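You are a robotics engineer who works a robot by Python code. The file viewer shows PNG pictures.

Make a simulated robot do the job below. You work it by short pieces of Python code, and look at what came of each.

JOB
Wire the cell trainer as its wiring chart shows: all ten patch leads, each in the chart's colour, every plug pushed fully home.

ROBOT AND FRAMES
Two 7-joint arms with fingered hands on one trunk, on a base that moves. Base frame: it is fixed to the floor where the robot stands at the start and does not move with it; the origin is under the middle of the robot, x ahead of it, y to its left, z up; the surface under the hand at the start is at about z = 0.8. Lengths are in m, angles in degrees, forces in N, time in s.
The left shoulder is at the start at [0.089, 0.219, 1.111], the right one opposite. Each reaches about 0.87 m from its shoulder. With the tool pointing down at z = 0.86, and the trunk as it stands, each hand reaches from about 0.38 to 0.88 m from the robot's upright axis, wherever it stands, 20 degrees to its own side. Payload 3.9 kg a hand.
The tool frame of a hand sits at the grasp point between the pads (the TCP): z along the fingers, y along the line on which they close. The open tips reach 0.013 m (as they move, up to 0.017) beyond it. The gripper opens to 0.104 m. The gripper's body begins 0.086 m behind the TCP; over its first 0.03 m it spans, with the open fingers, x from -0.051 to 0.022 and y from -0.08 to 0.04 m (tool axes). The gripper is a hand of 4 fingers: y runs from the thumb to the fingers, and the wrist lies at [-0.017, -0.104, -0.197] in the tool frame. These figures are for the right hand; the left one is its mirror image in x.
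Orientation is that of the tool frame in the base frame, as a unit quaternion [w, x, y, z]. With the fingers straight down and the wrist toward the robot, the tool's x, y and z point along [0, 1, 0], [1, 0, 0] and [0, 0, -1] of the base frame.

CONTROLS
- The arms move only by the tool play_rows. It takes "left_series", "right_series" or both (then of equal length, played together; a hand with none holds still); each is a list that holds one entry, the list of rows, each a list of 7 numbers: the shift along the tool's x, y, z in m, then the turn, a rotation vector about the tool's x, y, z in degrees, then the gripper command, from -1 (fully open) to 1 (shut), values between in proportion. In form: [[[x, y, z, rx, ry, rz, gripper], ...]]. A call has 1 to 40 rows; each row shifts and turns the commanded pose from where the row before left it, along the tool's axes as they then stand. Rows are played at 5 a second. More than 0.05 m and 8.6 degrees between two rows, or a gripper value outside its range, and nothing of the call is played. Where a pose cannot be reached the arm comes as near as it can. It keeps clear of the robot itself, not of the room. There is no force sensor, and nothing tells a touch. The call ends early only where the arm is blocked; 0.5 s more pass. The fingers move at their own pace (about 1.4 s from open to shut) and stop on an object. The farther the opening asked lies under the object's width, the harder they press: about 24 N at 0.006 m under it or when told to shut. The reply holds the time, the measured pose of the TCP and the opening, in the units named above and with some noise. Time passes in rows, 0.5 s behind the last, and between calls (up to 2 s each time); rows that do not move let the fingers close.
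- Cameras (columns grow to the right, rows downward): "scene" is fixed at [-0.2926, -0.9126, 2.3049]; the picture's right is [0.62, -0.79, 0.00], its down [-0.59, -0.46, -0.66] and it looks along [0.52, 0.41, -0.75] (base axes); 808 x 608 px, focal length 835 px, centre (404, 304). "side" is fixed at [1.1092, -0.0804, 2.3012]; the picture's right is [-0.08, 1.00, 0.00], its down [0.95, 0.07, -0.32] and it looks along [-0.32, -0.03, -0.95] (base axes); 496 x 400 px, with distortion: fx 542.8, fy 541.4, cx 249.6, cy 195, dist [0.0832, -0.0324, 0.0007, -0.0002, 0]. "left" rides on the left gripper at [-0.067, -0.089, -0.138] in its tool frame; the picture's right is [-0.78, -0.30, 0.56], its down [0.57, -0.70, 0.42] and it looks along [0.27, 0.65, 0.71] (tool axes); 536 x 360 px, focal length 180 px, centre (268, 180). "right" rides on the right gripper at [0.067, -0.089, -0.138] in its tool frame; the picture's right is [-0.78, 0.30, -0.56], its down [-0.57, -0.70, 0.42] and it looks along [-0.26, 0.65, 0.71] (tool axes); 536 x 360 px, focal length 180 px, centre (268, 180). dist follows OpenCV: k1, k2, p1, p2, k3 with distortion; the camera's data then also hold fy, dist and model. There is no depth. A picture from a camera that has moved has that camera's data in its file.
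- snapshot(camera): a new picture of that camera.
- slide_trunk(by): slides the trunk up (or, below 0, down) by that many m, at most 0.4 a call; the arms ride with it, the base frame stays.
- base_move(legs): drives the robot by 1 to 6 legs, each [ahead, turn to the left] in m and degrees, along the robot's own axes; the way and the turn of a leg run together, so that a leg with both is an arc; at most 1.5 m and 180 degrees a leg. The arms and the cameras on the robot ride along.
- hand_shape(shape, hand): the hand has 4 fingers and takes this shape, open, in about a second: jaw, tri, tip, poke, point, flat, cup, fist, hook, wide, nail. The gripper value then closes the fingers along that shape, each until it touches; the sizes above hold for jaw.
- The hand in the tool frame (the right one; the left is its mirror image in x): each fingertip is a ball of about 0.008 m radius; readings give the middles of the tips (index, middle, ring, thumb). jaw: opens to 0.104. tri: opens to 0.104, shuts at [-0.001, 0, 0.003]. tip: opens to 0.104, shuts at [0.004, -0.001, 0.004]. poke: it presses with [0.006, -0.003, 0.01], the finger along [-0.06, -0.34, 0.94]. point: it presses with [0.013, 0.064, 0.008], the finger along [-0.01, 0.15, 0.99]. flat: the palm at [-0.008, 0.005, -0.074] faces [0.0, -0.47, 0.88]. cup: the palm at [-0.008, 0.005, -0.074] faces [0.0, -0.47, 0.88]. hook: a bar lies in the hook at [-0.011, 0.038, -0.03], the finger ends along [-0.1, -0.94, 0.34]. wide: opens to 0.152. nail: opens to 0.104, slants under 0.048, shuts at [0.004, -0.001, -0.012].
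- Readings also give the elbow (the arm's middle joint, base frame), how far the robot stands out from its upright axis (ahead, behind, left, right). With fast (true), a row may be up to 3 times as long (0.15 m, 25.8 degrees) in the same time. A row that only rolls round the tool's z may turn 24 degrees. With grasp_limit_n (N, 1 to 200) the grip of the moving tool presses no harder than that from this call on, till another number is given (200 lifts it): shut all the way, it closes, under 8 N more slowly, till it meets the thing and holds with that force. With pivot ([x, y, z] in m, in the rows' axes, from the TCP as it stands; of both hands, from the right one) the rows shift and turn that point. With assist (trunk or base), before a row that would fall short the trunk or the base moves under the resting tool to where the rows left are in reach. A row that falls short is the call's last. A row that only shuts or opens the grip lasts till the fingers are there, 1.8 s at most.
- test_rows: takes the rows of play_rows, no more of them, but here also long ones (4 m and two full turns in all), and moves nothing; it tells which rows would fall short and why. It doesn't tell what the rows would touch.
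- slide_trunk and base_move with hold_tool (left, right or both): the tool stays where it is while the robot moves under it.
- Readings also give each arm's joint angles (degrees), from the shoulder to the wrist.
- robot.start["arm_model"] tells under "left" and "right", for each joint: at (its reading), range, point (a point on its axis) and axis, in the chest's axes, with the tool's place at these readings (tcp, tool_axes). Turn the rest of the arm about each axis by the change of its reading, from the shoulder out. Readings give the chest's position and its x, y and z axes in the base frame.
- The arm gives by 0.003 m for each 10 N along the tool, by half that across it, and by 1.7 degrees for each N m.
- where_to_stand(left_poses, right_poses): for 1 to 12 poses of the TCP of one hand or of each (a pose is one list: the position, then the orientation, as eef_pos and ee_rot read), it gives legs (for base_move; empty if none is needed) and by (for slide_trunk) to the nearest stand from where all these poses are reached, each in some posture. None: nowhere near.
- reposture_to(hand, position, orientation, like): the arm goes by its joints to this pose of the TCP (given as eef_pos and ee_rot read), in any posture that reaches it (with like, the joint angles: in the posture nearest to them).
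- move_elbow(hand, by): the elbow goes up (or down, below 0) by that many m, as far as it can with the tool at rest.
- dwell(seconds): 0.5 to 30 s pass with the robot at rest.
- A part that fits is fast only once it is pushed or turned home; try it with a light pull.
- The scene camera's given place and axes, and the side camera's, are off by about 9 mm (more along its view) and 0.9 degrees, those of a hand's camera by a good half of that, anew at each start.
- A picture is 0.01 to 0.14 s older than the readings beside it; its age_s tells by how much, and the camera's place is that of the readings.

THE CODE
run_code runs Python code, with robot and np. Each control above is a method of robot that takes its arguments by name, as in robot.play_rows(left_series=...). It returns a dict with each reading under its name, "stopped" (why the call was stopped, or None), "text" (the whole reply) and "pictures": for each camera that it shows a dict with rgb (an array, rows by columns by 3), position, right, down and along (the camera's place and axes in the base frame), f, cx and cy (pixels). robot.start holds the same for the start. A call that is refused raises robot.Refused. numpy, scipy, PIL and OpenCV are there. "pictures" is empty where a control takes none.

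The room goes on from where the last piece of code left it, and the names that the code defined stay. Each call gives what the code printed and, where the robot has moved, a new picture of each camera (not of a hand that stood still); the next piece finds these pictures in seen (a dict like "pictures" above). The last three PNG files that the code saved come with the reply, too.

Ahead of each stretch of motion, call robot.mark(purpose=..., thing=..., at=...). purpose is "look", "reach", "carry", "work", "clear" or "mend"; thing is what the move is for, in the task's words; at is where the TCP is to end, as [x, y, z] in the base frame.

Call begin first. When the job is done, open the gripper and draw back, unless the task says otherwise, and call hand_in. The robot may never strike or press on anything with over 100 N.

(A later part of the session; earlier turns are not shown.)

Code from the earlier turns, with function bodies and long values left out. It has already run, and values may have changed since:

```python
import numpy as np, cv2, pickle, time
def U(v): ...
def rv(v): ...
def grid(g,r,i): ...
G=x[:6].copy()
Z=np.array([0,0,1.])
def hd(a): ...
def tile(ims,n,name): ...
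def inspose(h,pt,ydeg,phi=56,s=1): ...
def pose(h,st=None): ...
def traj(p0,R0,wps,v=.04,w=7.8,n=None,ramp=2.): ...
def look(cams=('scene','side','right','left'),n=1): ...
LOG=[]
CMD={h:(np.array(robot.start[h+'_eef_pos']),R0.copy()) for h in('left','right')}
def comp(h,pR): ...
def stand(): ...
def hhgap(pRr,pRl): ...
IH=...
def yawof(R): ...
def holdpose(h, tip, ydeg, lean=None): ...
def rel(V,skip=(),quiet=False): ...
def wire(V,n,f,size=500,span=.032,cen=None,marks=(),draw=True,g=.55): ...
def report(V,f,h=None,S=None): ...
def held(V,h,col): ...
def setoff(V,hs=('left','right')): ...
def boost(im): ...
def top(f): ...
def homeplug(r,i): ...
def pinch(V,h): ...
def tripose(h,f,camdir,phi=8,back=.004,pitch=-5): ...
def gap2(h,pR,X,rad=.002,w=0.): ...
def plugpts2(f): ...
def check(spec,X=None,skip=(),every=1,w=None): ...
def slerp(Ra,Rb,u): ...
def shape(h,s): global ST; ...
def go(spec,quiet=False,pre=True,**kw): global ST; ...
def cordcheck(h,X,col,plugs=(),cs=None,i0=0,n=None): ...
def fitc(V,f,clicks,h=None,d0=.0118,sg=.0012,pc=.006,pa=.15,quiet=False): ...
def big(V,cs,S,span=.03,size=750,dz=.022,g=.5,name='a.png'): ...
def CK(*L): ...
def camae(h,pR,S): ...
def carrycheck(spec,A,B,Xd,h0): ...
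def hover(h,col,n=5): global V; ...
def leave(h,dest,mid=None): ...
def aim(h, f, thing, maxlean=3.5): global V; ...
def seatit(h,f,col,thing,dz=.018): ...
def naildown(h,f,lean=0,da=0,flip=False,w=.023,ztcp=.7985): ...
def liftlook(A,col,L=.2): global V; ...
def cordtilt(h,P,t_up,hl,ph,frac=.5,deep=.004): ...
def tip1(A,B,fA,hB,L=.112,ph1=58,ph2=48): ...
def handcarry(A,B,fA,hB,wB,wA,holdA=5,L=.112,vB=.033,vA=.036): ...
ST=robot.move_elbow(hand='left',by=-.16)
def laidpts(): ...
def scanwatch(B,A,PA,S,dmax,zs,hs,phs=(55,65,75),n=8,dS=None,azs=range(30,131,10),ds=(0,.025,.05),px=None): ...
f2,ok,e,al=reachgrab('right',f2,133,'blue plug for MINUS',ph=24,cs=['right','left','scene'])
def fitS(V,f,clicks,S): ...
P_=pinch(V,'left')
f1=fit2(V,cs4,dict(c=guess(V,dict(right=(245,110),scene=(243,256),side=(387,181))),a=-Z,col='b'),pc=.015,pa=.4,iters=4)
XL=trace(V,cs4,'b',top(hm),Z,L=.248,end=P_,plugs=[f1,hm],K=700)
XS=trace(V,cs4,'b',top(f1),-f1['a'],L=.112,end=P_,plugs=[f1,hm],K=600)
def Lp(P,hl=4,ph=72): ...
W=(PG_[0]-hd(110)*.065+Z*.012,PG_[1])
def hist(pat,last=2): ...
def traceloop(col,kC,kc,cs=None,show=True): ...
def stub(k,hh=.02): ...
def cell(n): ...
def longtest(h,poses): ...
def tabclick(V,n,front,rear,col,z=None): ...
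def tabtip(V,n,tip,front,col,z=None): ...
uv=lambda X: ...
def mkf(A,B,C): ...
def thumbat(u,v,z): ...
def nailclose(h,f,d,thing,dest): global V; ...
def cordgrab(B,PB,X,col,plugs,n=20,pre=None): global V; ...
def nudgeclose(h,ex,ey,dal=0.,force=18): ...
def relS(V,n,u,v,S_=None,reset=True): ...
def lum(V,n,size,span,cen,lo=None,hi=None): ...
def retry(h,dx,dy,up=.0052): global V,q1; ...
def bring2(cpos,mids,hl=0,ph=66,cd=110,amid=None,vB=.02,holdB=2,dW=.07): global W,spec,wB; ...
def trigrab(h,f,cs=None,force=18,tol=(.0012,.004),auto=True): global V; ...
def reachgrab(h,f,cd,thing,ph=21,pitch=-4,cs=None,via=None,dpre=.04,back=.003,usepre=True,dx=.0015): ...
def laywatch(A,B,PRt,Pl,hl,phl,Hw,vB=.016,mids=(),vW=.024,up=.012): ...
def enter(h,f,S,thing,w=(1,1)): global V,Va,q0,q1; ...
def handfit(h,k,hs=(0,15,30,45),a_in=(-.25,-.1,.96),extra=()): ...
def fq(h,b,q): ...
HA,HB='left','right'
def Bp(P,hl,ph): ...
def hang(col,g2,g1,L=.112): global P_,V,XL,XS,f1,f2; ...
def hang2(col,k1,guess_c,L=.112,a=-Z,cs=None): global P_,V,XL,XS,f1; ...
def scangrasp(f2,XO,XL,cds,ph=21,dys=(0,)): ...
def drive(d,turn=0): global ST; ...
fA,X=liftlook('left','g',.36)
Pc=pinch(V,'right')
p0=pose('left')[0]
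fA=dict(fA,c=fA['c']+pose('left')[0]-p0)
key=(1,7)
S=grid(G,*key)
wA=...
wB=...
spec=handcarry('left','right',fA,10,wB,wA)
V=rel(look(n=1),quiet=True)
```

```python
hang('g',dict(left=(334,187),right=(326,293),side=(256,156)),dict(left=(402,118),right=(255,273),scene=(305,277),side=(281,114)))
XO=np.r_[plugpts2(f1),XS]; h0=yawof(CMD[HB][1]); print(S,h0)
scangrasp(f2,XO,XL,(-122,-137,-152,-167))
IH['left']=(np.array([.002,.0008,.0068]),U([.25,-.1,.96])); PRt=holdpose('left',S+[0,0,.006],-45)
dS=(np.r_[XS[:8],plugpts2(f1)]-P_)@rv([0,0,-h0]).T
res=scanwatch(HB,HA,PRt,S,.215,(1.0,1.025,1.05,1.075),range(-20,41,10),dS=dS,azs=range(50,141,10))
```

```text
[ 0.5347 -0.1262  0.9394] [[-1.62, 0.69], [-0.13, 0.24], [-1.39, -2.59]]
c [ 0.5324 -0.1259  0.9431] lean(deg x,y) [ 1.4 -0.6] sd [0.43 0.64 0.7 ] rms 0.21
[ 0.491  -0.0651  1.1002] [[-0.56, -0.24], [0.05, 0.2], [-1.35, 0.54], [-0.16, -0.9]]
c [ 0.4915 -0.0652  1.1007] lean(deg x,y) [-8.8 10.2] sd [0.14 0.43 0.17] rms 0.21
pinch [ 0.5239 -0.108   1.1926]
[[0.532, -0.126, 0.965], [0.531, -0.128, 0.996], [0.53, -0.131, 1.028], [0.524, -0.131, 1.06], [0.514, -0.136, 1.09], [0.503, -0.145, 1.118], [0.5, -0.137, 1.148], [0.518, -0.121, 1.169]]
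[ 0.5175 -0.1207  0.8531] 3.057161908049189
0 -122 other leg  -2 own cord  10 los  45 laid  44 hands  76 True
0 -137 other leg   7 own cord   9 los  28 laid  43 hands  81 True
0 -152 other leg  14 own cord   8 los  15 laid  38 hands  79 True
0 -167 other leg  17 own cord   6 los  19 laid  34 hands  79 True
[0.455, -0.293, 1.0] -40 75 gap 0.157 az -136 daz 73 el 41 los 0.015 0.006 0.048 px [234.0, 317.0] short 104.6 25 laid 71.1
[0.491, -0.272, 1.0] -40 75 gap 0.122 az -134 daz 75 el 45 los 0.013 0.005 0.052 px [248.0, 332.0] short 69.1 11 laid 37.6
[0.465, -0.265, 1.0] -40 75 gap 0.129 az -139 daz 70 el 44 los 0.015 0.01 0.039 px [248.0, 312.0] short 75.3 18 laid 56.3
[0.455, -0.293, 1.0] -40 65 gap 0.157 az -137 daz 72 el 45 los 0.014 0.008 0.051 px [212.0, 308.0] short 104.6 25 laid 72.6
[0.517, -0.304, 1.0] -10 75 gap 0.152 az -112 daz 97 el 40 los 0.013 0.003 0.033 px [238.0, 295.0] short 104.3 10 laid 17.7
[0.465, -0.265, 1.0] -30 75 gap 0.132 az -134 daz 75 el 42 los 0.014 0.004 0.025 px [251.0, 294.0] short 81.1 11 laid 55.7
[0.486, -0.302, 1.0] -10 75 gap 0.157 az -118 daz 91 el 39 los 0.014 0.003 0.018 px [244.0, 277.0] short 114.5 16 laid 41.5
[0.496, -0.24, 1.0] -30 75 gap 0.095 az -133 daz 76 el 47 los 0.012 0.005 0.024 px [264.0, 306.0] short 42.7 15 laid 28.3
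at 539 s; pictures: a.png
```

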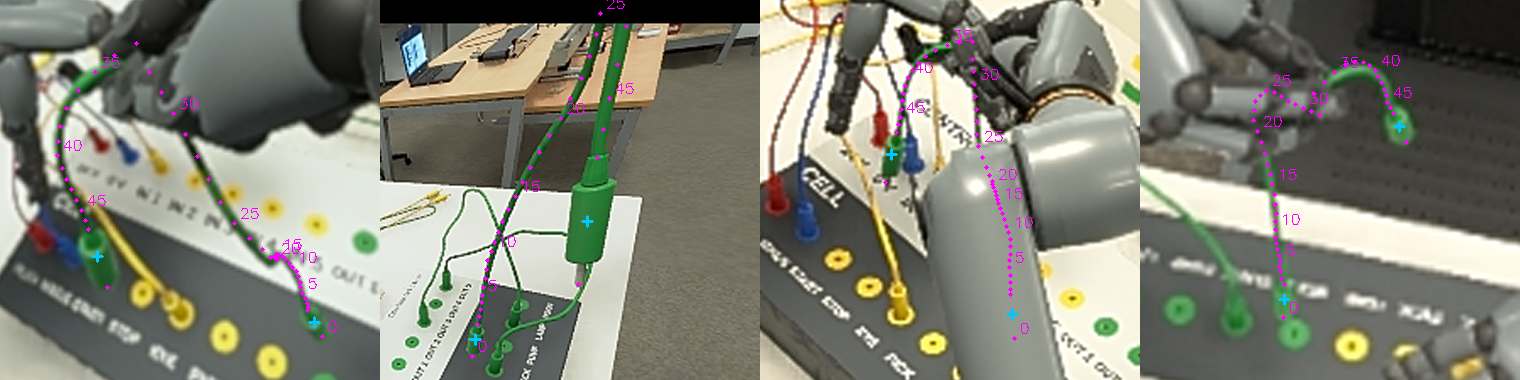

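```python
h='left'
fg,ok,e,al=reachgrab('left',f2,-146,'green plug for BELT',ph=21,cs=['left','right'],back=.003,dx=0)
res=scanwatch(HB,HA,PRt,S,.215,(1.03,1.045,1.06),range(-20,41,10),dS=dS,azs=range(50,141,10),phs=(65,75,85))
```

```text
laid 38.5 hands 0.078
c [ 0.5324 -0.128   0.9423] lean(deg x,y) [ 2.1 -2.9] sd [0.47 0.55 0.64] rms 0.18
   in hand c [ 3.3 -0.1  8. ] a [ 0.345 -0.033  0.938] tips along [-8.7 -2.8 -5.5] dist [25.4 24.9 24.7]
axis off centre mm [0.8 0.1] tips along -4.5
closed [[-7.1, 8.5, 4.8], [10.8, 7.2, 4.2], [0.4, -15.7, 2.9]]
[0.462, -0.273, 1.03] -40 85 gap 0.146 az -138 daz 71 el 42 los 0.015 0.008 0.035 px [280.0, 328.0] short 83.6 27 laid 78.3
[0.467, -0.259, 1.045] -30 85 gap 0.142 az -134 daz 75 el 44 los 0.014 0.005 0.014 px [292.0, 310.0] short 79.7 26 laid 75.2
[0.437, -0.261, 1.03] -40 85 gap 0.152 az -143 daz 66 el 41 los 0.016 0.015 0.021 px [280.0, 308.0] short 93.5 16 laid 95.8
[0.499, -0.226, 1.045] -30 85 gap 0.105 az -134 daz 75 el 49 los 0.011 0.007 0.013 px [312.0, 321.0] short 35.8 14 laid 52.8
[0.467, -0.259, 1.045] -40 85 gap 0.14 az -139 daz 70 el 45 los 0.014 0.011 0.028 px [293.0, 328.0] short 72.3 27 laid 80.6
[0.462, -0.273, 1.03] -30 75 gap 0.148 az -134 daz 75 el 45 los 0.013 0.005 0.025 px [258.0, 301.0] short 90.2 23 laid 78.4
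[0.464, -0.214, 1.045] -20 85 gap 0.113 az -136 daz 73 el 46 los 0.009 0.007 0.01 px [313.0, 283.0] short 64.1 29 laid 69.4
[0.475, -0.194, 1.03] -20 85 gap 0.086 az -137 daz 72 el 47 los 0.008 0.009 0.015 px [318.0, 281.0] short 39.0 30 laid 54.8
at 543 s; pictures: scene, left, side, c.png
```

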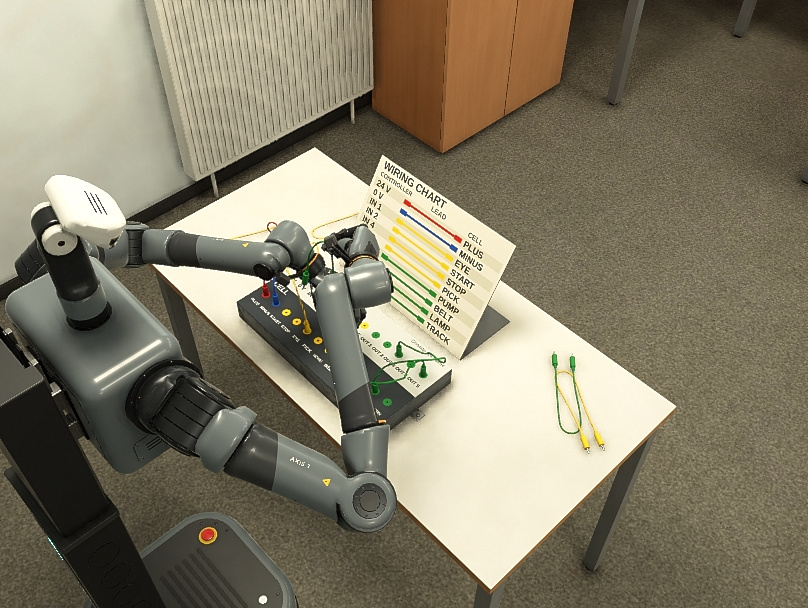

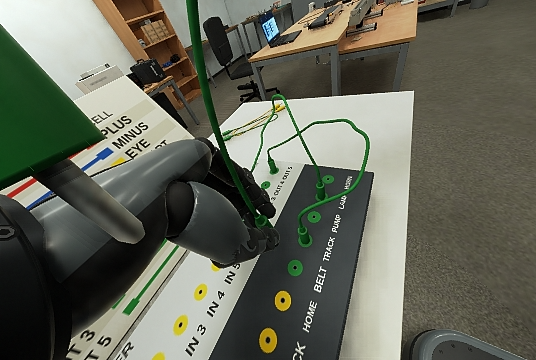

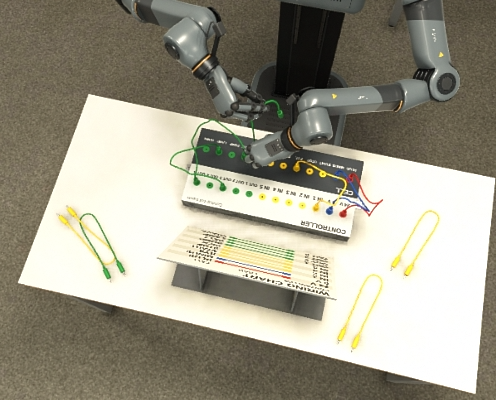

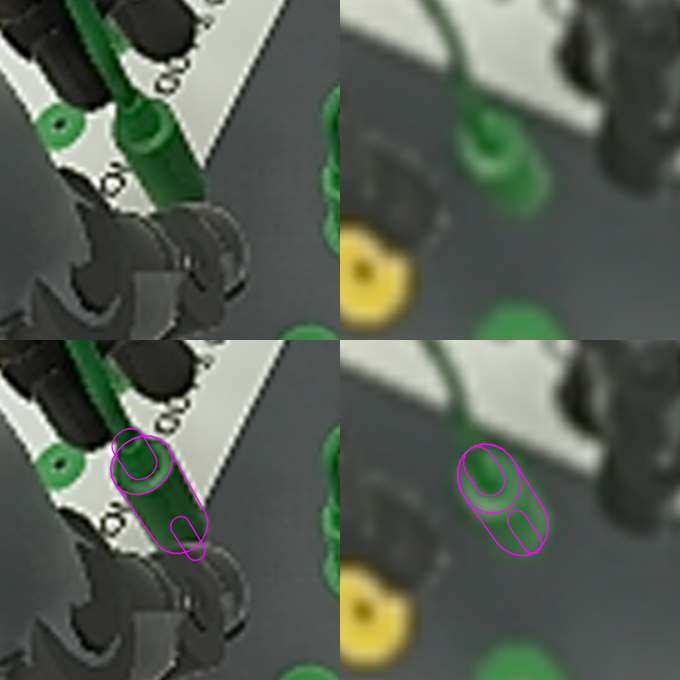

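```python
V=rel(look(n=1),quiet=True); setoff(V)
IH['left']=(np.array([.002,.0008,.0078]),U([.27,-.08,.96])); PRt=holdpose('left',S+[0,0,.007],-45)
pr,Rr=CMD[HA]; Hw=Bp([.465,-.272,1.032],-28,78)
TB=traj(*CMD[HB],[Bp([.505,-.155,1.175],0,61),Bp([.482,-.222,1.115],-12,68),Hw],.022,ramp=2)
TA=[CMD[HA]]*3+traj(pr,Rr,[(PRt[0]+[0,0,.018],slerp(Rr,PRt[1],.85)),comp(HA,PRt)+(.007,)],.012,n=len(TB)-3)
spec={HA:dict(T=TA),HB:dict(T=TB)}
carrycheck(spec,HA,HB,np.r_[XS[:8],plugpts2(f1)],h0); check(spec,every=3); print(fq('right',stand(),Hw))
```

```text
dangling gap, span, hands [(13.1, 243, 82), (27.2, 238, 92), (36.0, 230, 103), (43.9, 225, 111), (50.1, 223, 121), (56.2, 224, 131), (62.4, 224, 139), (67.6, 223, 141), (74.2, 221, 144), (77.2, 218, 146), (80.3, 215, 147), (83.4, 212, 147), (84.7, 211, 147)]
 0 hh   82 | l [ 0.529 -0.127  0.951] floor 84.0 chart 218 plugs 57.3 laid (37.6, (9, 46)) | r [ 0.518 -0.115  1.194] floor 317.9 chart 345 plugs 282.2 laid (241.3, (31, 61))
 3 hh  111 | l [ 0.528 -0.126  0.949] floor 81.5 chart 218 plugs 54.9 laid (35.6, (9, 46)) | r [ 0.501 -0.166  1.168] floor 289.2 chart 343 plugs 253.5 laid (193.0, (31, 63))
 6 hh  139 | l [ 0.519 -0.121  0.924] floor 57.3 chart 216 plugs 33.5 laid (20.7, (9, 47)) | r [ 0.485 -0.214  1.125] floor 241.7 chart 333 plugs 205.7 laid (138.0, (31, 64))
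 9 hh  146 | l [ 0.515 -0.119  0.905] floor 38.1 chart 212 plugs 19.9 laid (15.9, (10, 48)) | r [ 0.472 -0.252  1.073] floor 185.3 chart 319 plugs 161.0 laid (92.9, (31, 66))
12 hh  147 | l [ 0.514 -0.119  0.896] floor 29.0 chart 209 plugs 15.7 laid (14.2, (11, 48)) | r [ 0.465 -0.272  1.033] floor 143.7 chart 308 plugs 131.9 laid (76.3, (31, 64))
13 rows: every row is in reach
 17
at 544 s; pictures: scene, side
```

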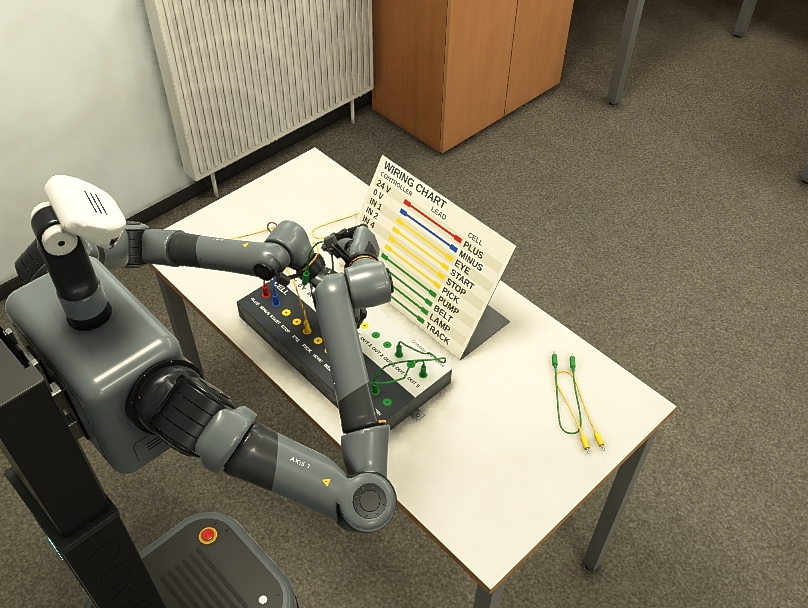

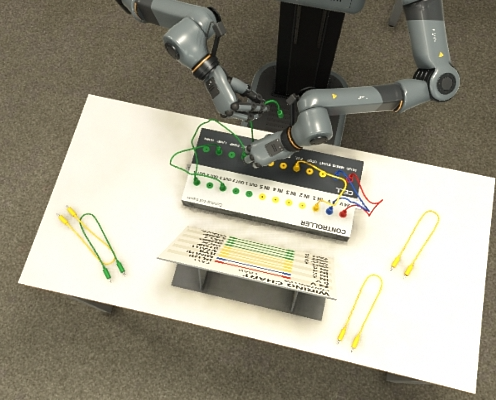

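```python
robot.mark(purpose='carry',thing='green plug over BELT',at=[float(x) for x in PRt[0]])
go(spec); hover(h,'g')
```

```text
13 rows, clock 546.7
  left [ 0.5156 -0.1206  0.8953] err [ 1.7 -1.7 -0.4] w 0.0026 q [30, 36, -55, 115, 34, -55, 39]
  right [ 0.4663 -0.2711  1.0333] err [1.2 0.7 0.3] w 0.0002 q [-31, 39, 3, 140, 64, -23, 57]
left n 5 dt [0.95 1.78 0.51] dr [ 0.   -0.01  0.05] sd [0.19 0.23 0.23] max px 0.09
right n 3 dt [-0.12 -0.25 -0.52] dr [-0.01  0.   -0.  ] sd [0.5  0.4  0.75] max px 0.11
 left true [ 0.5156 -0.1191  0.8948] minus cmd mm [ 1.73 -0.19 -0.93] deg [ 0.04  0.1  -0.03] tips [[-7.2, 7.0, 4.0], [11.3, 8.1, 4.7], [1.8, -11.7, 3.6]]
at 547 s; pictures: scene, right, left, side, a.png, b.png
```

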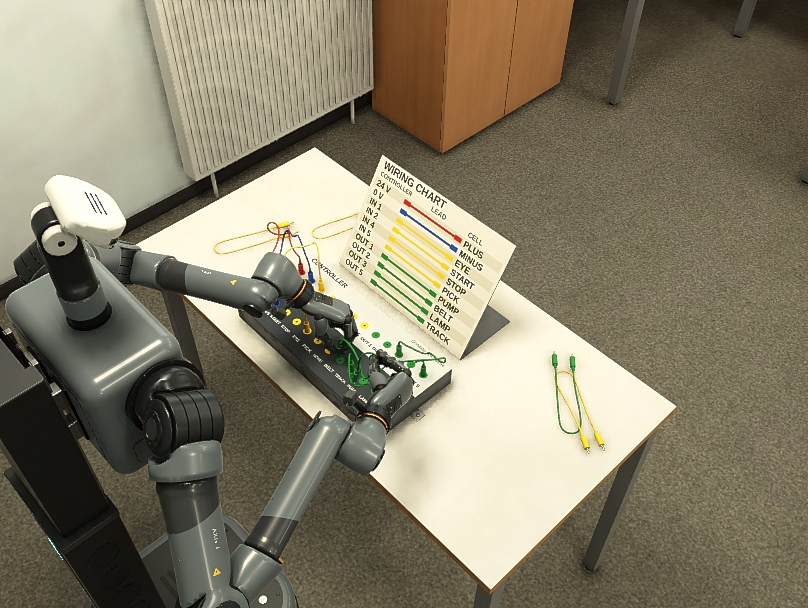

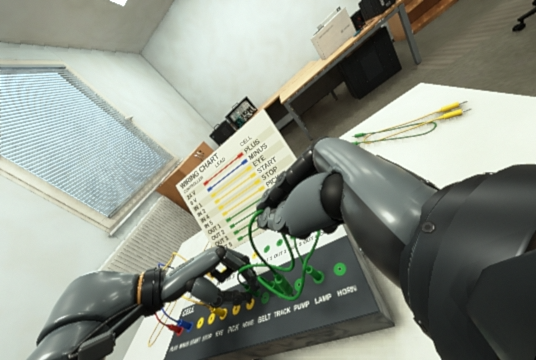

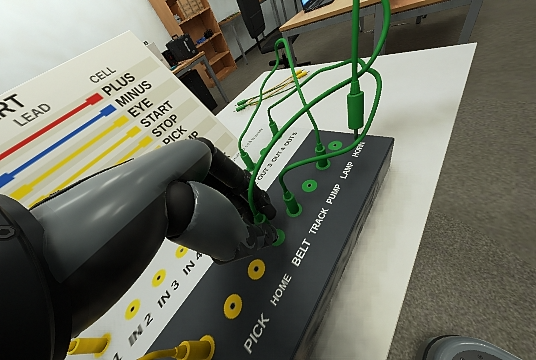

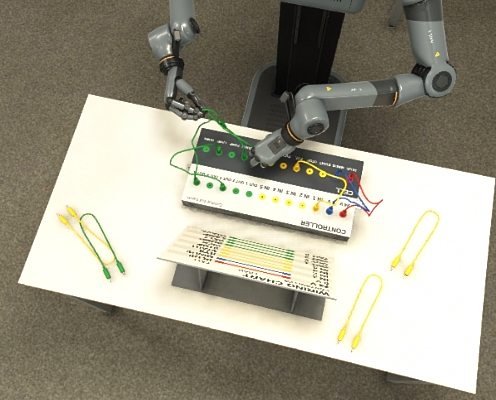

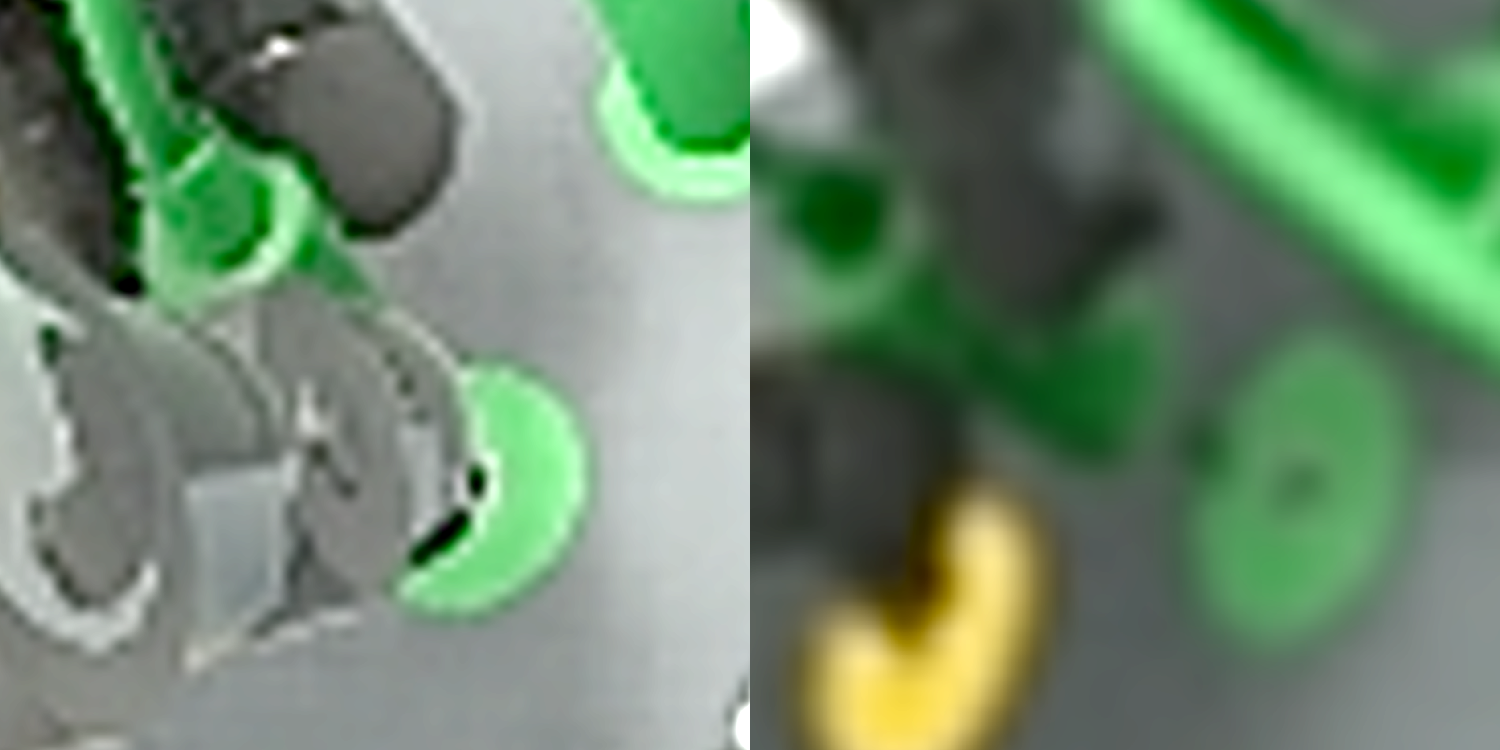

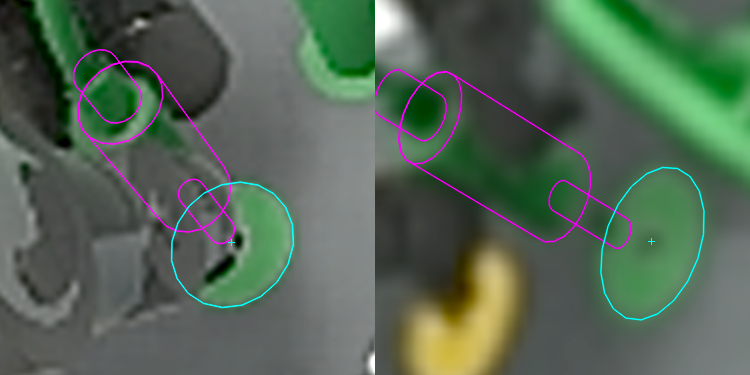

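```python
ck=CK(('left','ring',295,210,.4),('left','ring',268,268,.4),('left','ring',205,293,.6),('left','ring',270,168,.6),('left','edge',340,245,.5),('left','edge',378,305,.5),
      ('right','ring',905,215,.6),('right','ring',870,285,.6),('right','fring',1168,330,.7),('right','fring',1152,410,.7),('right','fring',1108,465,.7),('right','edge',1030,437,.6),('right','edge',900,362,.9),('right','tip',1212,445,.9))
f=fitc(V,held(V,h,'g'),ck,h,pc=.004,pa=.08); report(V,f,h,S)
tile([boost(wire(V,n_,f,600,.027,cen=S+[0,0,.02],g=.5,marks=[S])) for n_ in('left','right')],2,'b.png')
```

```text
residuals [('l', 'ring', [0.1]), ('l', 'ring', [-0.0]), ('l', 'ring', [-0.2]), ('l', 'ring', [-0.2]), ('l', 'edge', [-0.1]), ('l', 'edge', [-0.2]), ('r', 'ring', [0.1]), ('r', 'ring', [-0.1]), ('r', 'fring', [0.3]), ('r', 'fring', [0.2]), ('r', 'fring', [0.1]), ('r', 'edge', [-0.4]), ('r', 'edge', [-0.4]), ('r', 'tip', [0.2, 0.1])]
c [ 0.518  -0.1184  0.8863] lean(deg x,y) [2.1 1.4] sd [0.92 0.91 0.74] rms 0.39
   tip-socket mm [1.51 3.04 6.11]
   in hand c [4.5 0.5 7.7] a [ 0.31  -0.07   0.948] tips along [-7.5 -1.2 -3.8] dist [11.6 10.6 12.6]
at 547 s; pictures: b.png
```

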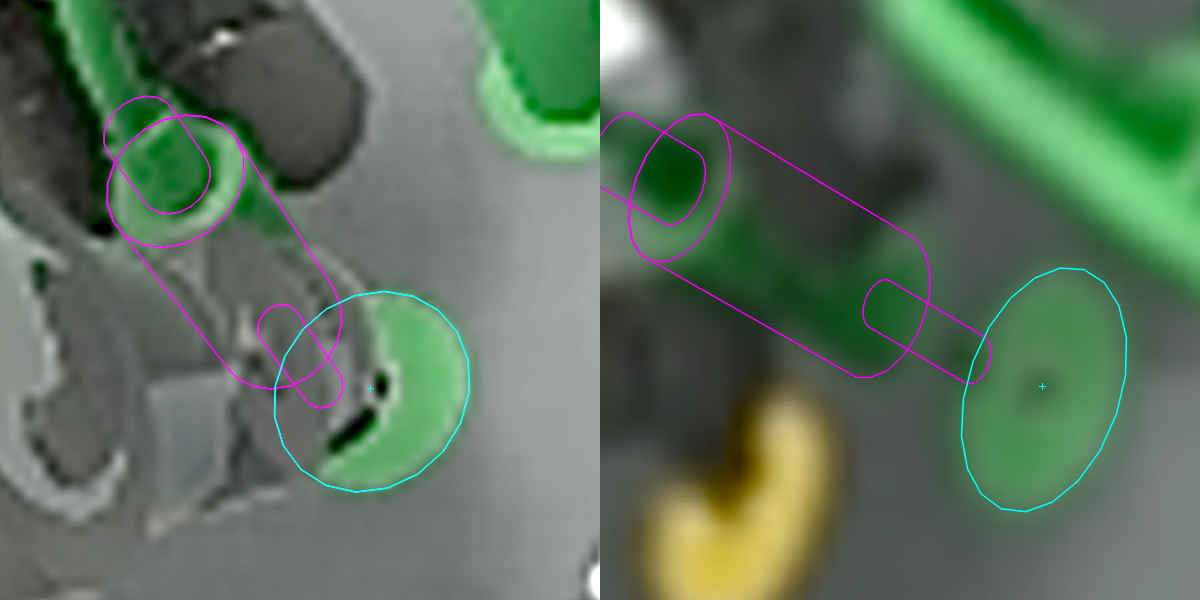

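```python
lg=aim(h,f,'green plug into BELT')
```

```text
left to go [ 0.3 -0.2 -0.9]
moved [-1.1 -3.2 -8.3] lag [ 0.4 -0.2  1.8] off target [ 0.4 -0.2 -2.2]
[[-7.2, 7.0, 4.0], [10.9, 8.2, 3.1], [0.5, -12.7, 2.8]]
at 549 s; pictures: scene, left, side, a.png
```

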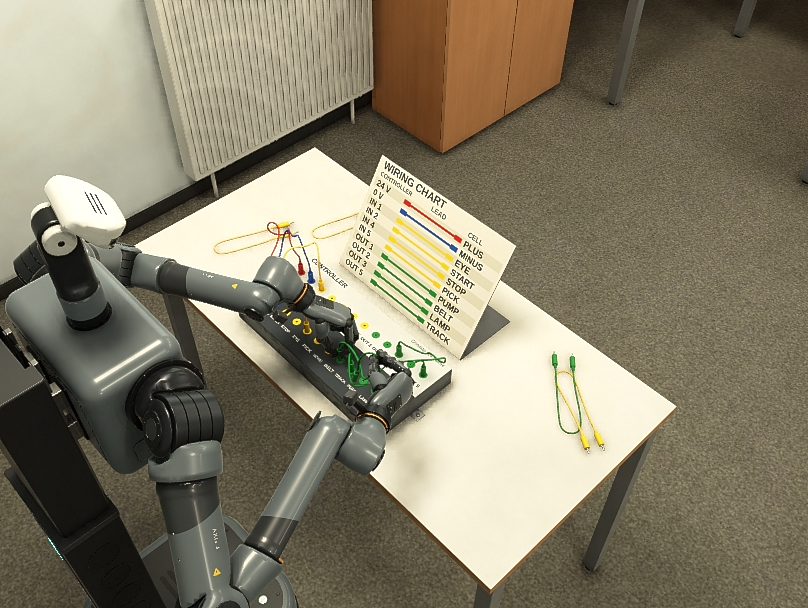

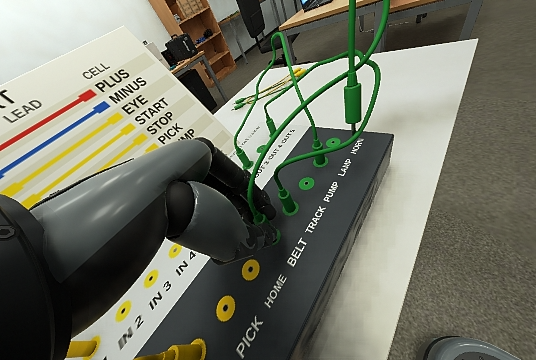

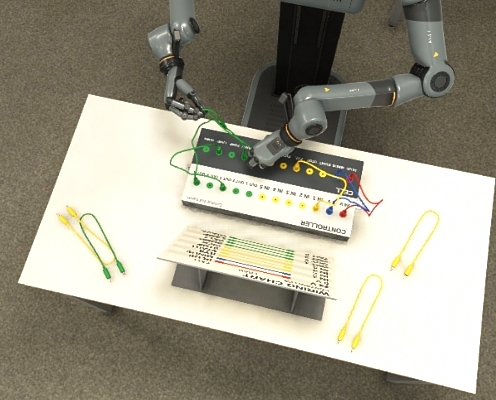

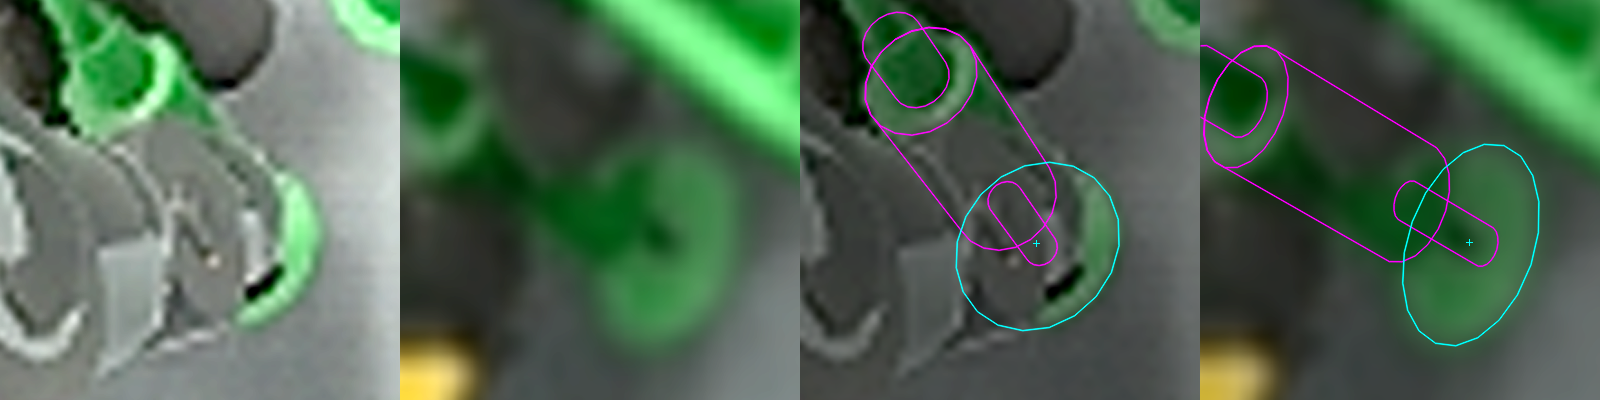

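```python
f['a']=U([f['a'][0]*.5,f['a'][1]*.5,-1]); ok=seatit(h,f,'g','green plug in BELT',dz=.0185)
```

```text
pressed: moved [  0.5   0.4 -10.7] tcp z 0.8758 true-cmd [ 1.8 -0.2  7.5] tips [[-6.8, 6.4, 2.8], [11.2, 8.6, 3.6], [0.5, -12.2, 2.2]]
stop - expected mm 0.6
pull: rose [0.2 0.9 0.8] true-cmd-off [ 0.3  0.9 -2. ]
at 553 s; pictures: scene, left, side, a.png
```

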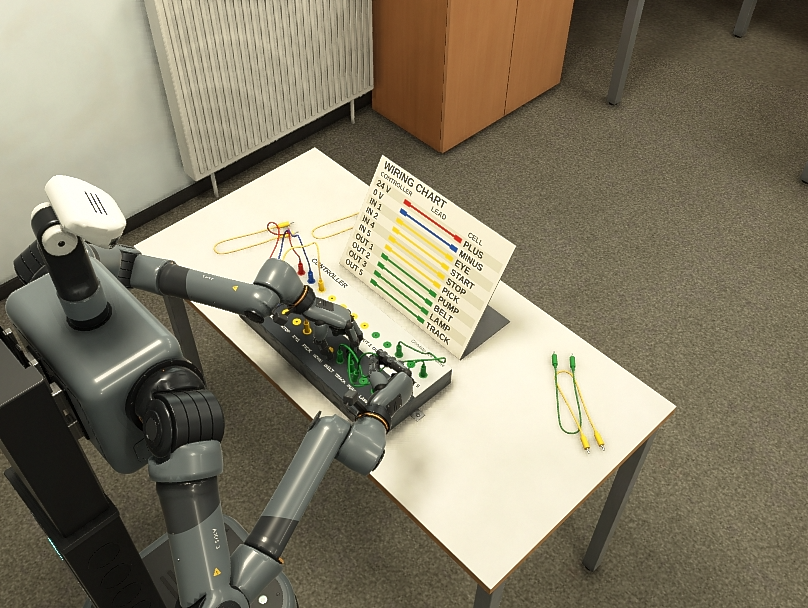

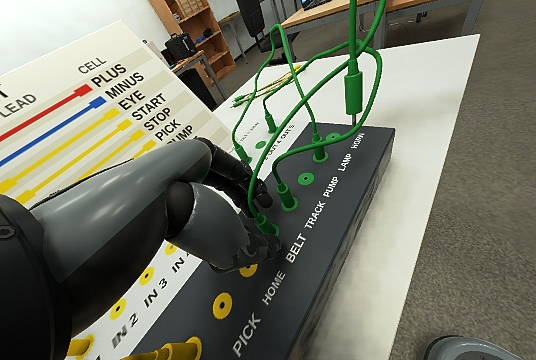

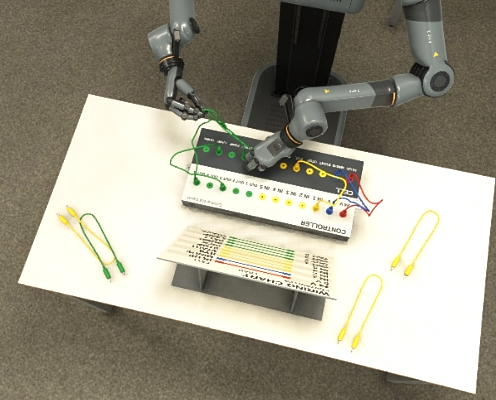

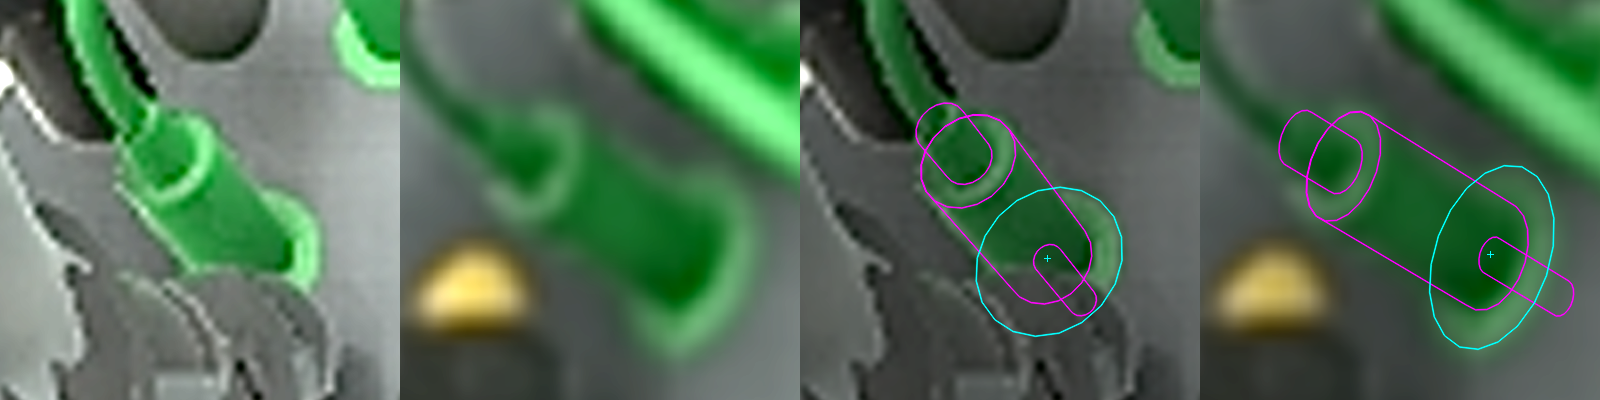

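```python
k1=(1,7); hang2('g',k1,dict(left=(353,92),right=(281,290)))
```

```text
[ 0.4545 -0.2144  0.9429] [[1.84, 1.22], [-1.22, -2.97]]
c [ 0.4553 -0.2124  0.9428] lean(deg x,y) [  2.6 -12.9] sd [0.18 0.45 0.19] rms 0.26
pinch [ 0.4678 -0.2698  1.0312]
[[0.517, -0.121, 0.888], [0.515, -0.132, 0.917], [0.508, -0.157, 0.934], [0.496, -0.185, 0.945], [0.478, -0.209, 0.955], [0.458, -0.233, 0.962], [0.446, -0.256, 0.98], [0.446, -0.266, 1.009]]
[[0.454, -0.208, 0.964], [0.458, -0.222, 0.982], [0.459, -0.231, 1.003], [0.461, -0.24, 1.026], [0.461, -0.258, 1.041]]
at 553 s; pictures: a.png
```

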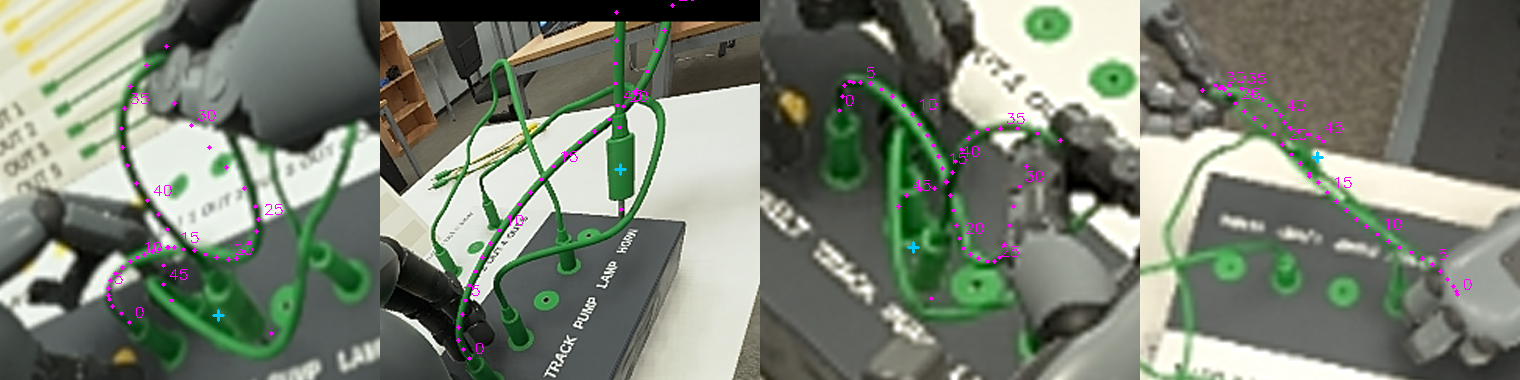

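```python
key=(0,8); S=grid(G,*key); hm=homeplug(*k1); print(S)
def bring2(cpos,mids,hl,ph,cd,amid=None,vB=.02,holdB=2,dW=.07,zW=.012,dP=None):
    global spec,wB,W
    h0=yawof(CMD[HB][1]); dP=(P_-f1['c'])@rv([0,0,hl-h0]).T if dP is None else np.array(dP); Pend=np.array(cpos)+dP; print('Pend',Pend)
    wB=list(mids)+[Bp(Pend,hl,ph)]
    fp=dict(c=np.array(cpos),a=-Z,col='y'); PG_=tripose(HA,fp,hd(cd),phi=21,back=.004,pitch=-4); W=(PG_[0]-hd(cd)*dW+Z*zW,PG_[1])
    wA=leave(HA,W,mid=None if amid is None else (np.array(amid),W[1]))
    TA=traj(*CMD[HA],wA,.03,ramp=2); TB=[CMD[HB]]*holdB+traj(*CMD[HB],wB,vB,ramp=3)
    spec={HA:dict(T=TA),HB:dict(T=TB)}
    check(spec,skip=[k1],every=2)
    Xd=np.r_[XS[::2],[f1['c'],f1['tip']]]; carrycheck(spec,HA,HB,Xd,h0)
    print('span',[round(float(np.linalg.norm(b[0]-top(hm))),3) for b in TB])
    print('dangling-laid',[round(float(np.linalg.norm((b[0]+(Xd-CMD[HB][0])@rv([0,0,yawof(b[1])-h0]).T)[:,None]-laidpts()[None],axis=2).min()),3) for b in TB])
bring2([.594,-.138,.925],[Bp([.482,-.225,1.078],-24,72),Bp([.512,-.178,1.104],-20,66),Bp([.565,-.18,1.08],-19,66)],-19,66,-125,amid=[.585,-.04,.965],holdB=3,dP=[.017,-.052,.095])
```

```text
[ 0.6156 -0.1741  0.8531]
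Pend [ 0.611 -0.19   1.02 ]
 0 hh  153 | l [ 0.515 -0.12   0.881] floor 15.5 chart 201 plugs 7.3 laid (11.9, (10, 49)) | r [ 0.465 -0.272  1.033] floor 143.7 chart 308 plugs 131.9 laid (76.3, (31, 64))
 2 hh  161 | l [ 0.527 -0.108  0.902] floor 36.2 chart 202 plugs 28.0 laid (27.9, (9, 48)) | r [ 0.465 -0.272  1.033] floor 143.7 chart 308 plugs 131.9 laid (76.3, (31, 64))
 4 hh  175 | l [ 0.547 -0.085  0.952] floor 85.7 chart 212 plugs 75.5 laid (63.9, (2, 192)) | r [ 0.467 -0.263  1.044] floor 154.2 chart 311 plugs 138.6 laid (78.3, (31, 64))
 6 hh  214 | l [ 0.588 -0.04   0.965] floor 98.1 chart 190 plugs 71.9 laid (42.5, (2, 196)) | r [ 0.477 -0.237  1.069] floor 181.7 chart 317 plugs 152.8 laid (89.1, (31, 63))
 8 hh  153 | l [ 0.628 -0.071  0.949] floor 82.3 chart 144 plugs 88.4 laid (64.6, (36, 220)) | r [ 0.491 -0.203  1.092] floor 207.1 chart 320 plugs 170.3 laid (108.9, (31, 62))
10 hh  115 | l [ 0.634 -0.08   0.945] floor 78.0 chart 135 plugs 93.1 laid (65.2, (43, 220)) | r [ 0.514 -0.178  1.105] floor 222.7 chart 310 plugs 186.3 laid (126.1, (31, 62))
12 hh  111 | l [ 0.634 -0.08   0.945] floor 78.0 chart 135 plugs 93.1 laid (65.2, (43, 220)) | r [ 0.552 -0.179  1.089] floor 207.2 chart 268 plugs 176.7 laid (109.1, (34, 66))
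14 hh  110 | l [ 0.634 -0.08   0.945] floor 78.0 chart 135 plugs 93.1 laid (65.2, (43, 220)) | r [ 0.583 -0.182  1.065] floor 182.8 chart 229 plugs 147.3 laid (86.8, (34, 67))
16 hh   95 | l [ 0.634 -0.08   0.945] floor 78.0 chart 135 plugs 93.1 laid (65.2, (43, 220)) | r [ 0.605 -0.187  1.034] floor 151.9 chart 194 plugs 116.5 laid (59.4, (35, 66))
18 hh   90 | l [ 0.634 -0.08   0.945] floor 78.0 chart 135 plugs 93.1 laid (65.2, (43, 220)) | r [ 0.611 -0.19   1.021] floor 138.8 chart 182 plugs 104.4 laid (48.4, (35, 66))
19 rows: every row is in reach
dangling gap, span, hands [(92.0, 220, 153), (98.0, 220, 156), (106.6, 219, 161), (113.8, 211, 165), (125.6, 215, 175), (151.5, 238, 201), (165.4, 249, 214), (159.9, 245, 190), (126.6, 238, 153), (97.4, 230, 125), (86.3, 223, 115), (84.1, 210, 112), (83.6, 193, 111), (72.0, 179, 114), (63.6, 165, 110), (57.1, 152, 100), (49.5, 142, 95), (46.3, 137, 91), (45.0, 135, 90)]
span [0.216, 0.216, 0.216, 0.216, 0.216, 0.218, 0.219, 0.22, 0.221, 0.223, 0.224, 0.219, 0.212, 0.205, 0.198, 0.19, 0.182, 0.178, 0.176]
dangling-laid [0.026, 0.026, 0.026, 0.026, 0.027, 0.03, 0.037, 0.046, 0.059, 0.073, 0.079, 0.076, 0.073, 0.073, 0.074, 0.077, 0.079, 0.077, 0.075]
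at 553 s; pictures: scene, side
```

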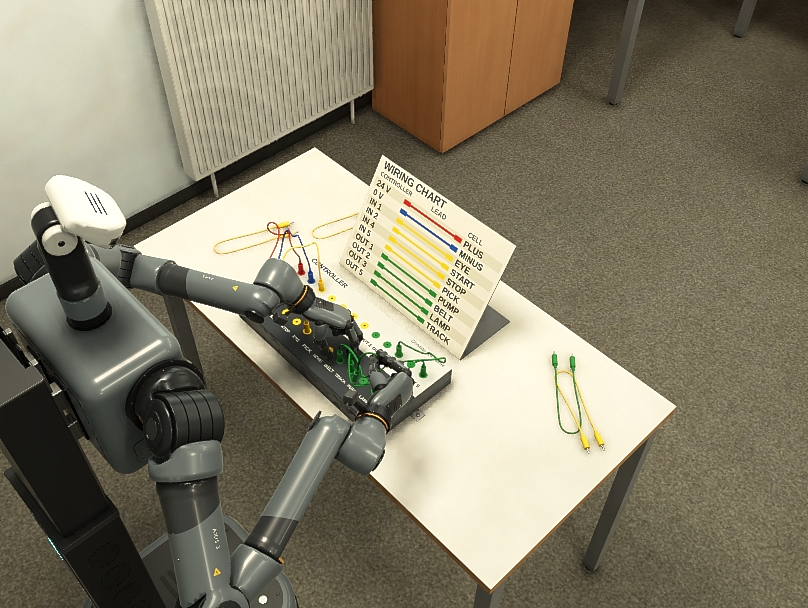

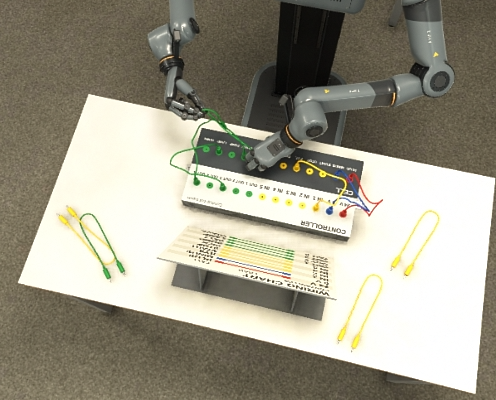

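```python
import io,contextlib
with contextlib.redirect_stdout(io.StringIO()):
    bring2([.594,-.138,.925],[Bp([.483,-.223,1.074],-24,72),Bp([.512,-.176,1.098],-20,66),Bp([.565,-.18,1.078],-19,66)],-19,66,-125,amid=[.592,-.068,.962],holdB=3,dP=[.017,-.052,.095])
robot.mark(purpose='carry',thing='green lead, second plug to OUT 2',at=[float(x) for x in wB[-1][0]])
go(spec); hang2('g',k1,[.596,-.142,.925])
```

```text
18 rows, clock 556.7
  left [ 0.6371 -0.0793  0.9434] err [ 3.   0.9 -1.4] w 0.0249 q [38, 37, -44, 102, 49, -55, 37]
  right [ 0.6121 -0.1907  1.0185] err [ 1.  -1.1 -2.4] w 0.0002 q [13, 54, -32, 118, 34, -22, 94]
c [ 0.5931 -0.1468  0.9205] lean(deg x,y) [-6.4  8.7] sd [0.29 0.36 0.34] rms 0.16
pinch [ 0.613  -0.1877  1.0173]
[[0.517, -0.121, 0.888], [0.522, -0.131, 0.917], [0.53, -0.154, 0.937], [0.54, -0.182, 0.949], [0.549, -0.21, 0.959], [0.559, -0.233, 0.979], [0.571, -0.224, 1.004], [0.581, -0.197, 1.016]]
[[0.595, -0.15, 0.942], [0.598, -0.153, 0.965], [0.599, -0.157, 0.989], [0.602, -0.164, 1.012], [0.61, -0.181, 1.026]]
at 558 s; pictures: scene, right, left, side, a.png
```

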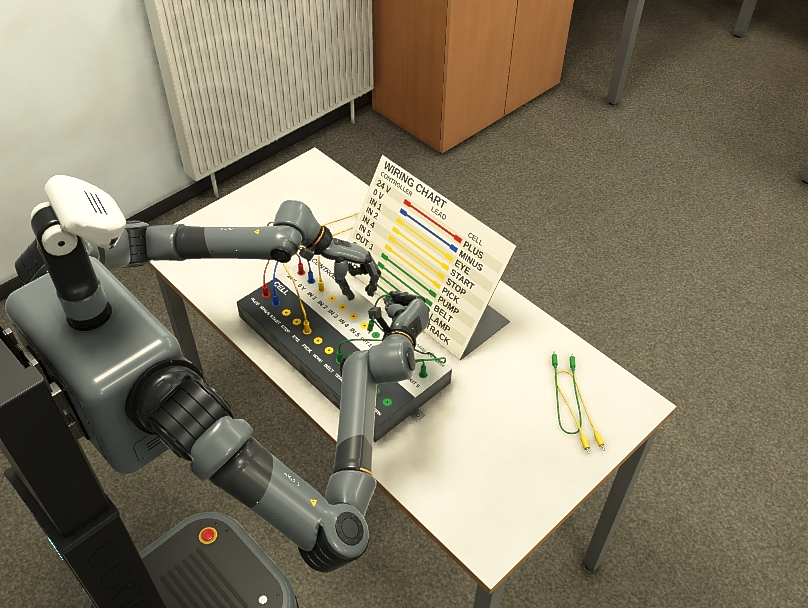

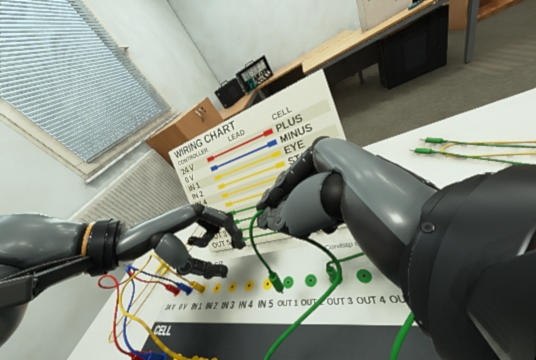

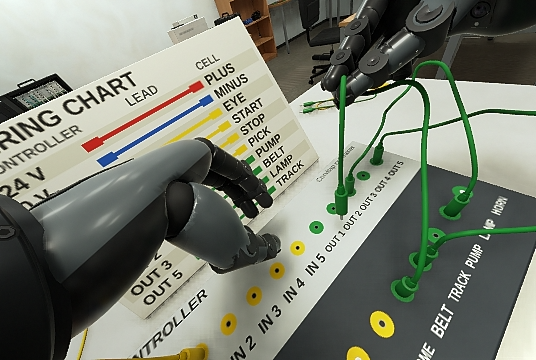

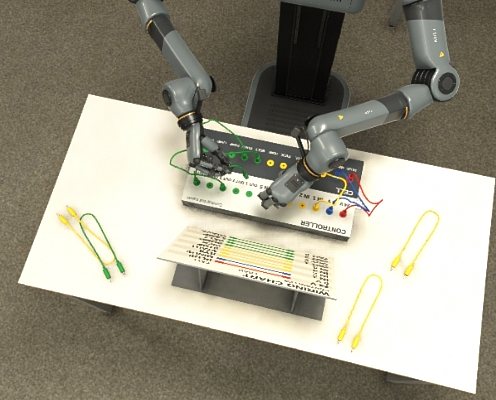

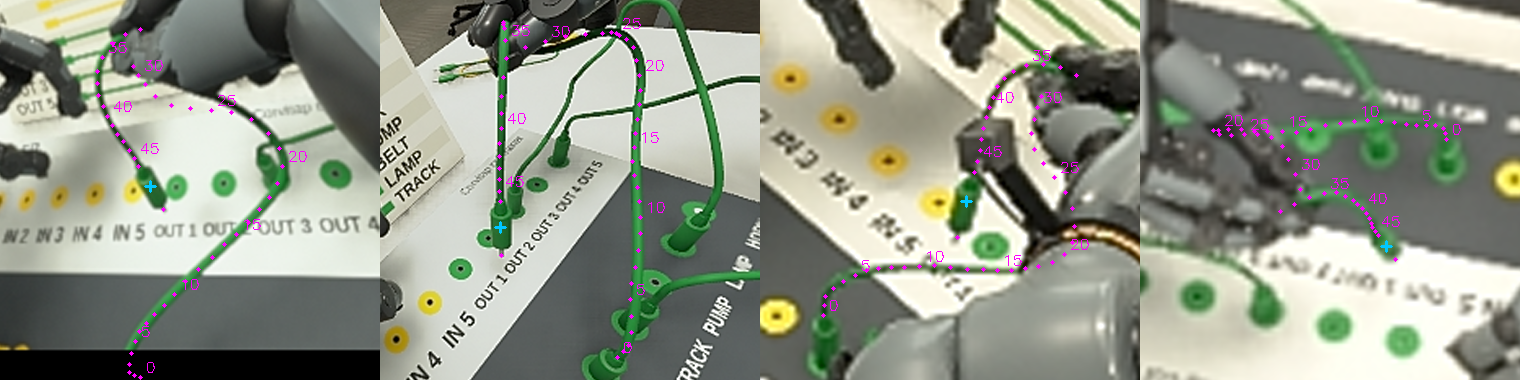

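```python
q=tripose('left',f1,hd(-122),phi=21,back=.003,pitch=-4); print(hhgap(CMD['right'],q),gap2('left',q,XL,.002,.03))
assert hhgap(CMD['right'],q)[0]>.012
fg,ok,e,al=reachgrab('left',f1,-122,'second green plug',dpre=.035,cs=['left','right'],dx=0)
V=rel(look(n=1),quiet=True); V=rel(look(n=6),quiet=True); setoff(V); big(V,['left','right'],fg['c'],span=.026,dz=0)
PRt=holdpose('left',S+[0,0,.007],-42); print(camae('left',PRt,S))
res=scanwatch('right','left',PRt,S,.17,(.95,.97,.99,1.01),range(-30,41,10),n=8,ds=(0,.025,.05,.075),azs=range(40,141,10))
```

```text
(0.023, (5, 23)) (28.1, (40, 31))
laid 43.6 hands 0.021
c [ 0.5959 -0.147   0.9192] lean(deg x,y) [-6.6  7.8] sd [0.44 0.32 0.49] rms 0.13
   in hand c [3.6 4.2 7.5] a [ 0.345 -0.068  0.936] tips along [-8.3 -1.1 -4.1] dist [21.2 20.1 28.4]
axis off centre mm [1.2 4.4] tips along -4.0
closed [[-7.8, 9.6, 3.8], [11.8, 11.0, 4.0], [-0.5, -8.0, 1.9]]
(np.float64(146.04164256194306), np.float64(61.54887880885607))
[0.514, -0.295, 0.95] -40 75 gap 0.139 az -149 daz 65 el 35 los 0.014 0.01 0.1 px [234.0, 265.0] short 99 99 laid 9.7
[0.494, -0.276, 0.95] -30 75 gap 0.139 az -150 daz 64 el 33 los 0.004 0.009 0.1 px [249.0, 236.0] short 99 99 laid 14.5
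[0.657, -0.287, 0.97] -20 75 gap 0.073 az -115 daz 99 el 47 los 0.011 0.006 0.1 px [255.0, 332.0] short 99 99 laid 7.1
[0.616, -0.31, 0.99] -10 75 gap 0.112 az -116 daz 98 el 43 los 0.013 0.006 0.1 px [255.0, 290.0] short 99 99 laid 9.8
[0.514, -0.295, 0.95] -20 65 gap 0.133 az -142 daz 72 el 37 los 0.018 0.005 0.1 px [234.0, 229.0] short 99 99 laid 7.4
[0.639, -0.308, 0.99] -20 75 gap 0.101 az -117 daz 97 el 46 los 0.012 0.007 0.1 px [253.0, 325.0] short 99 99 laid 14.5
[0.66, -0.297, 0.95] -20 65 gap 0.076 az -113 daz 101 el 48 los 0.011 0.006 0.1 px [219.0, 326.0] short 99 99 laid 6.6
[0.514, -0.295, 0.95] -30 65 gap 0.135 az -146 daz 68 el 38 los 0.019 0.011 0.1 px [225.0, 242.0] short 99 99 laid 7.9
at 562 s; pictures: scene, left, side, c.png, a.png
```

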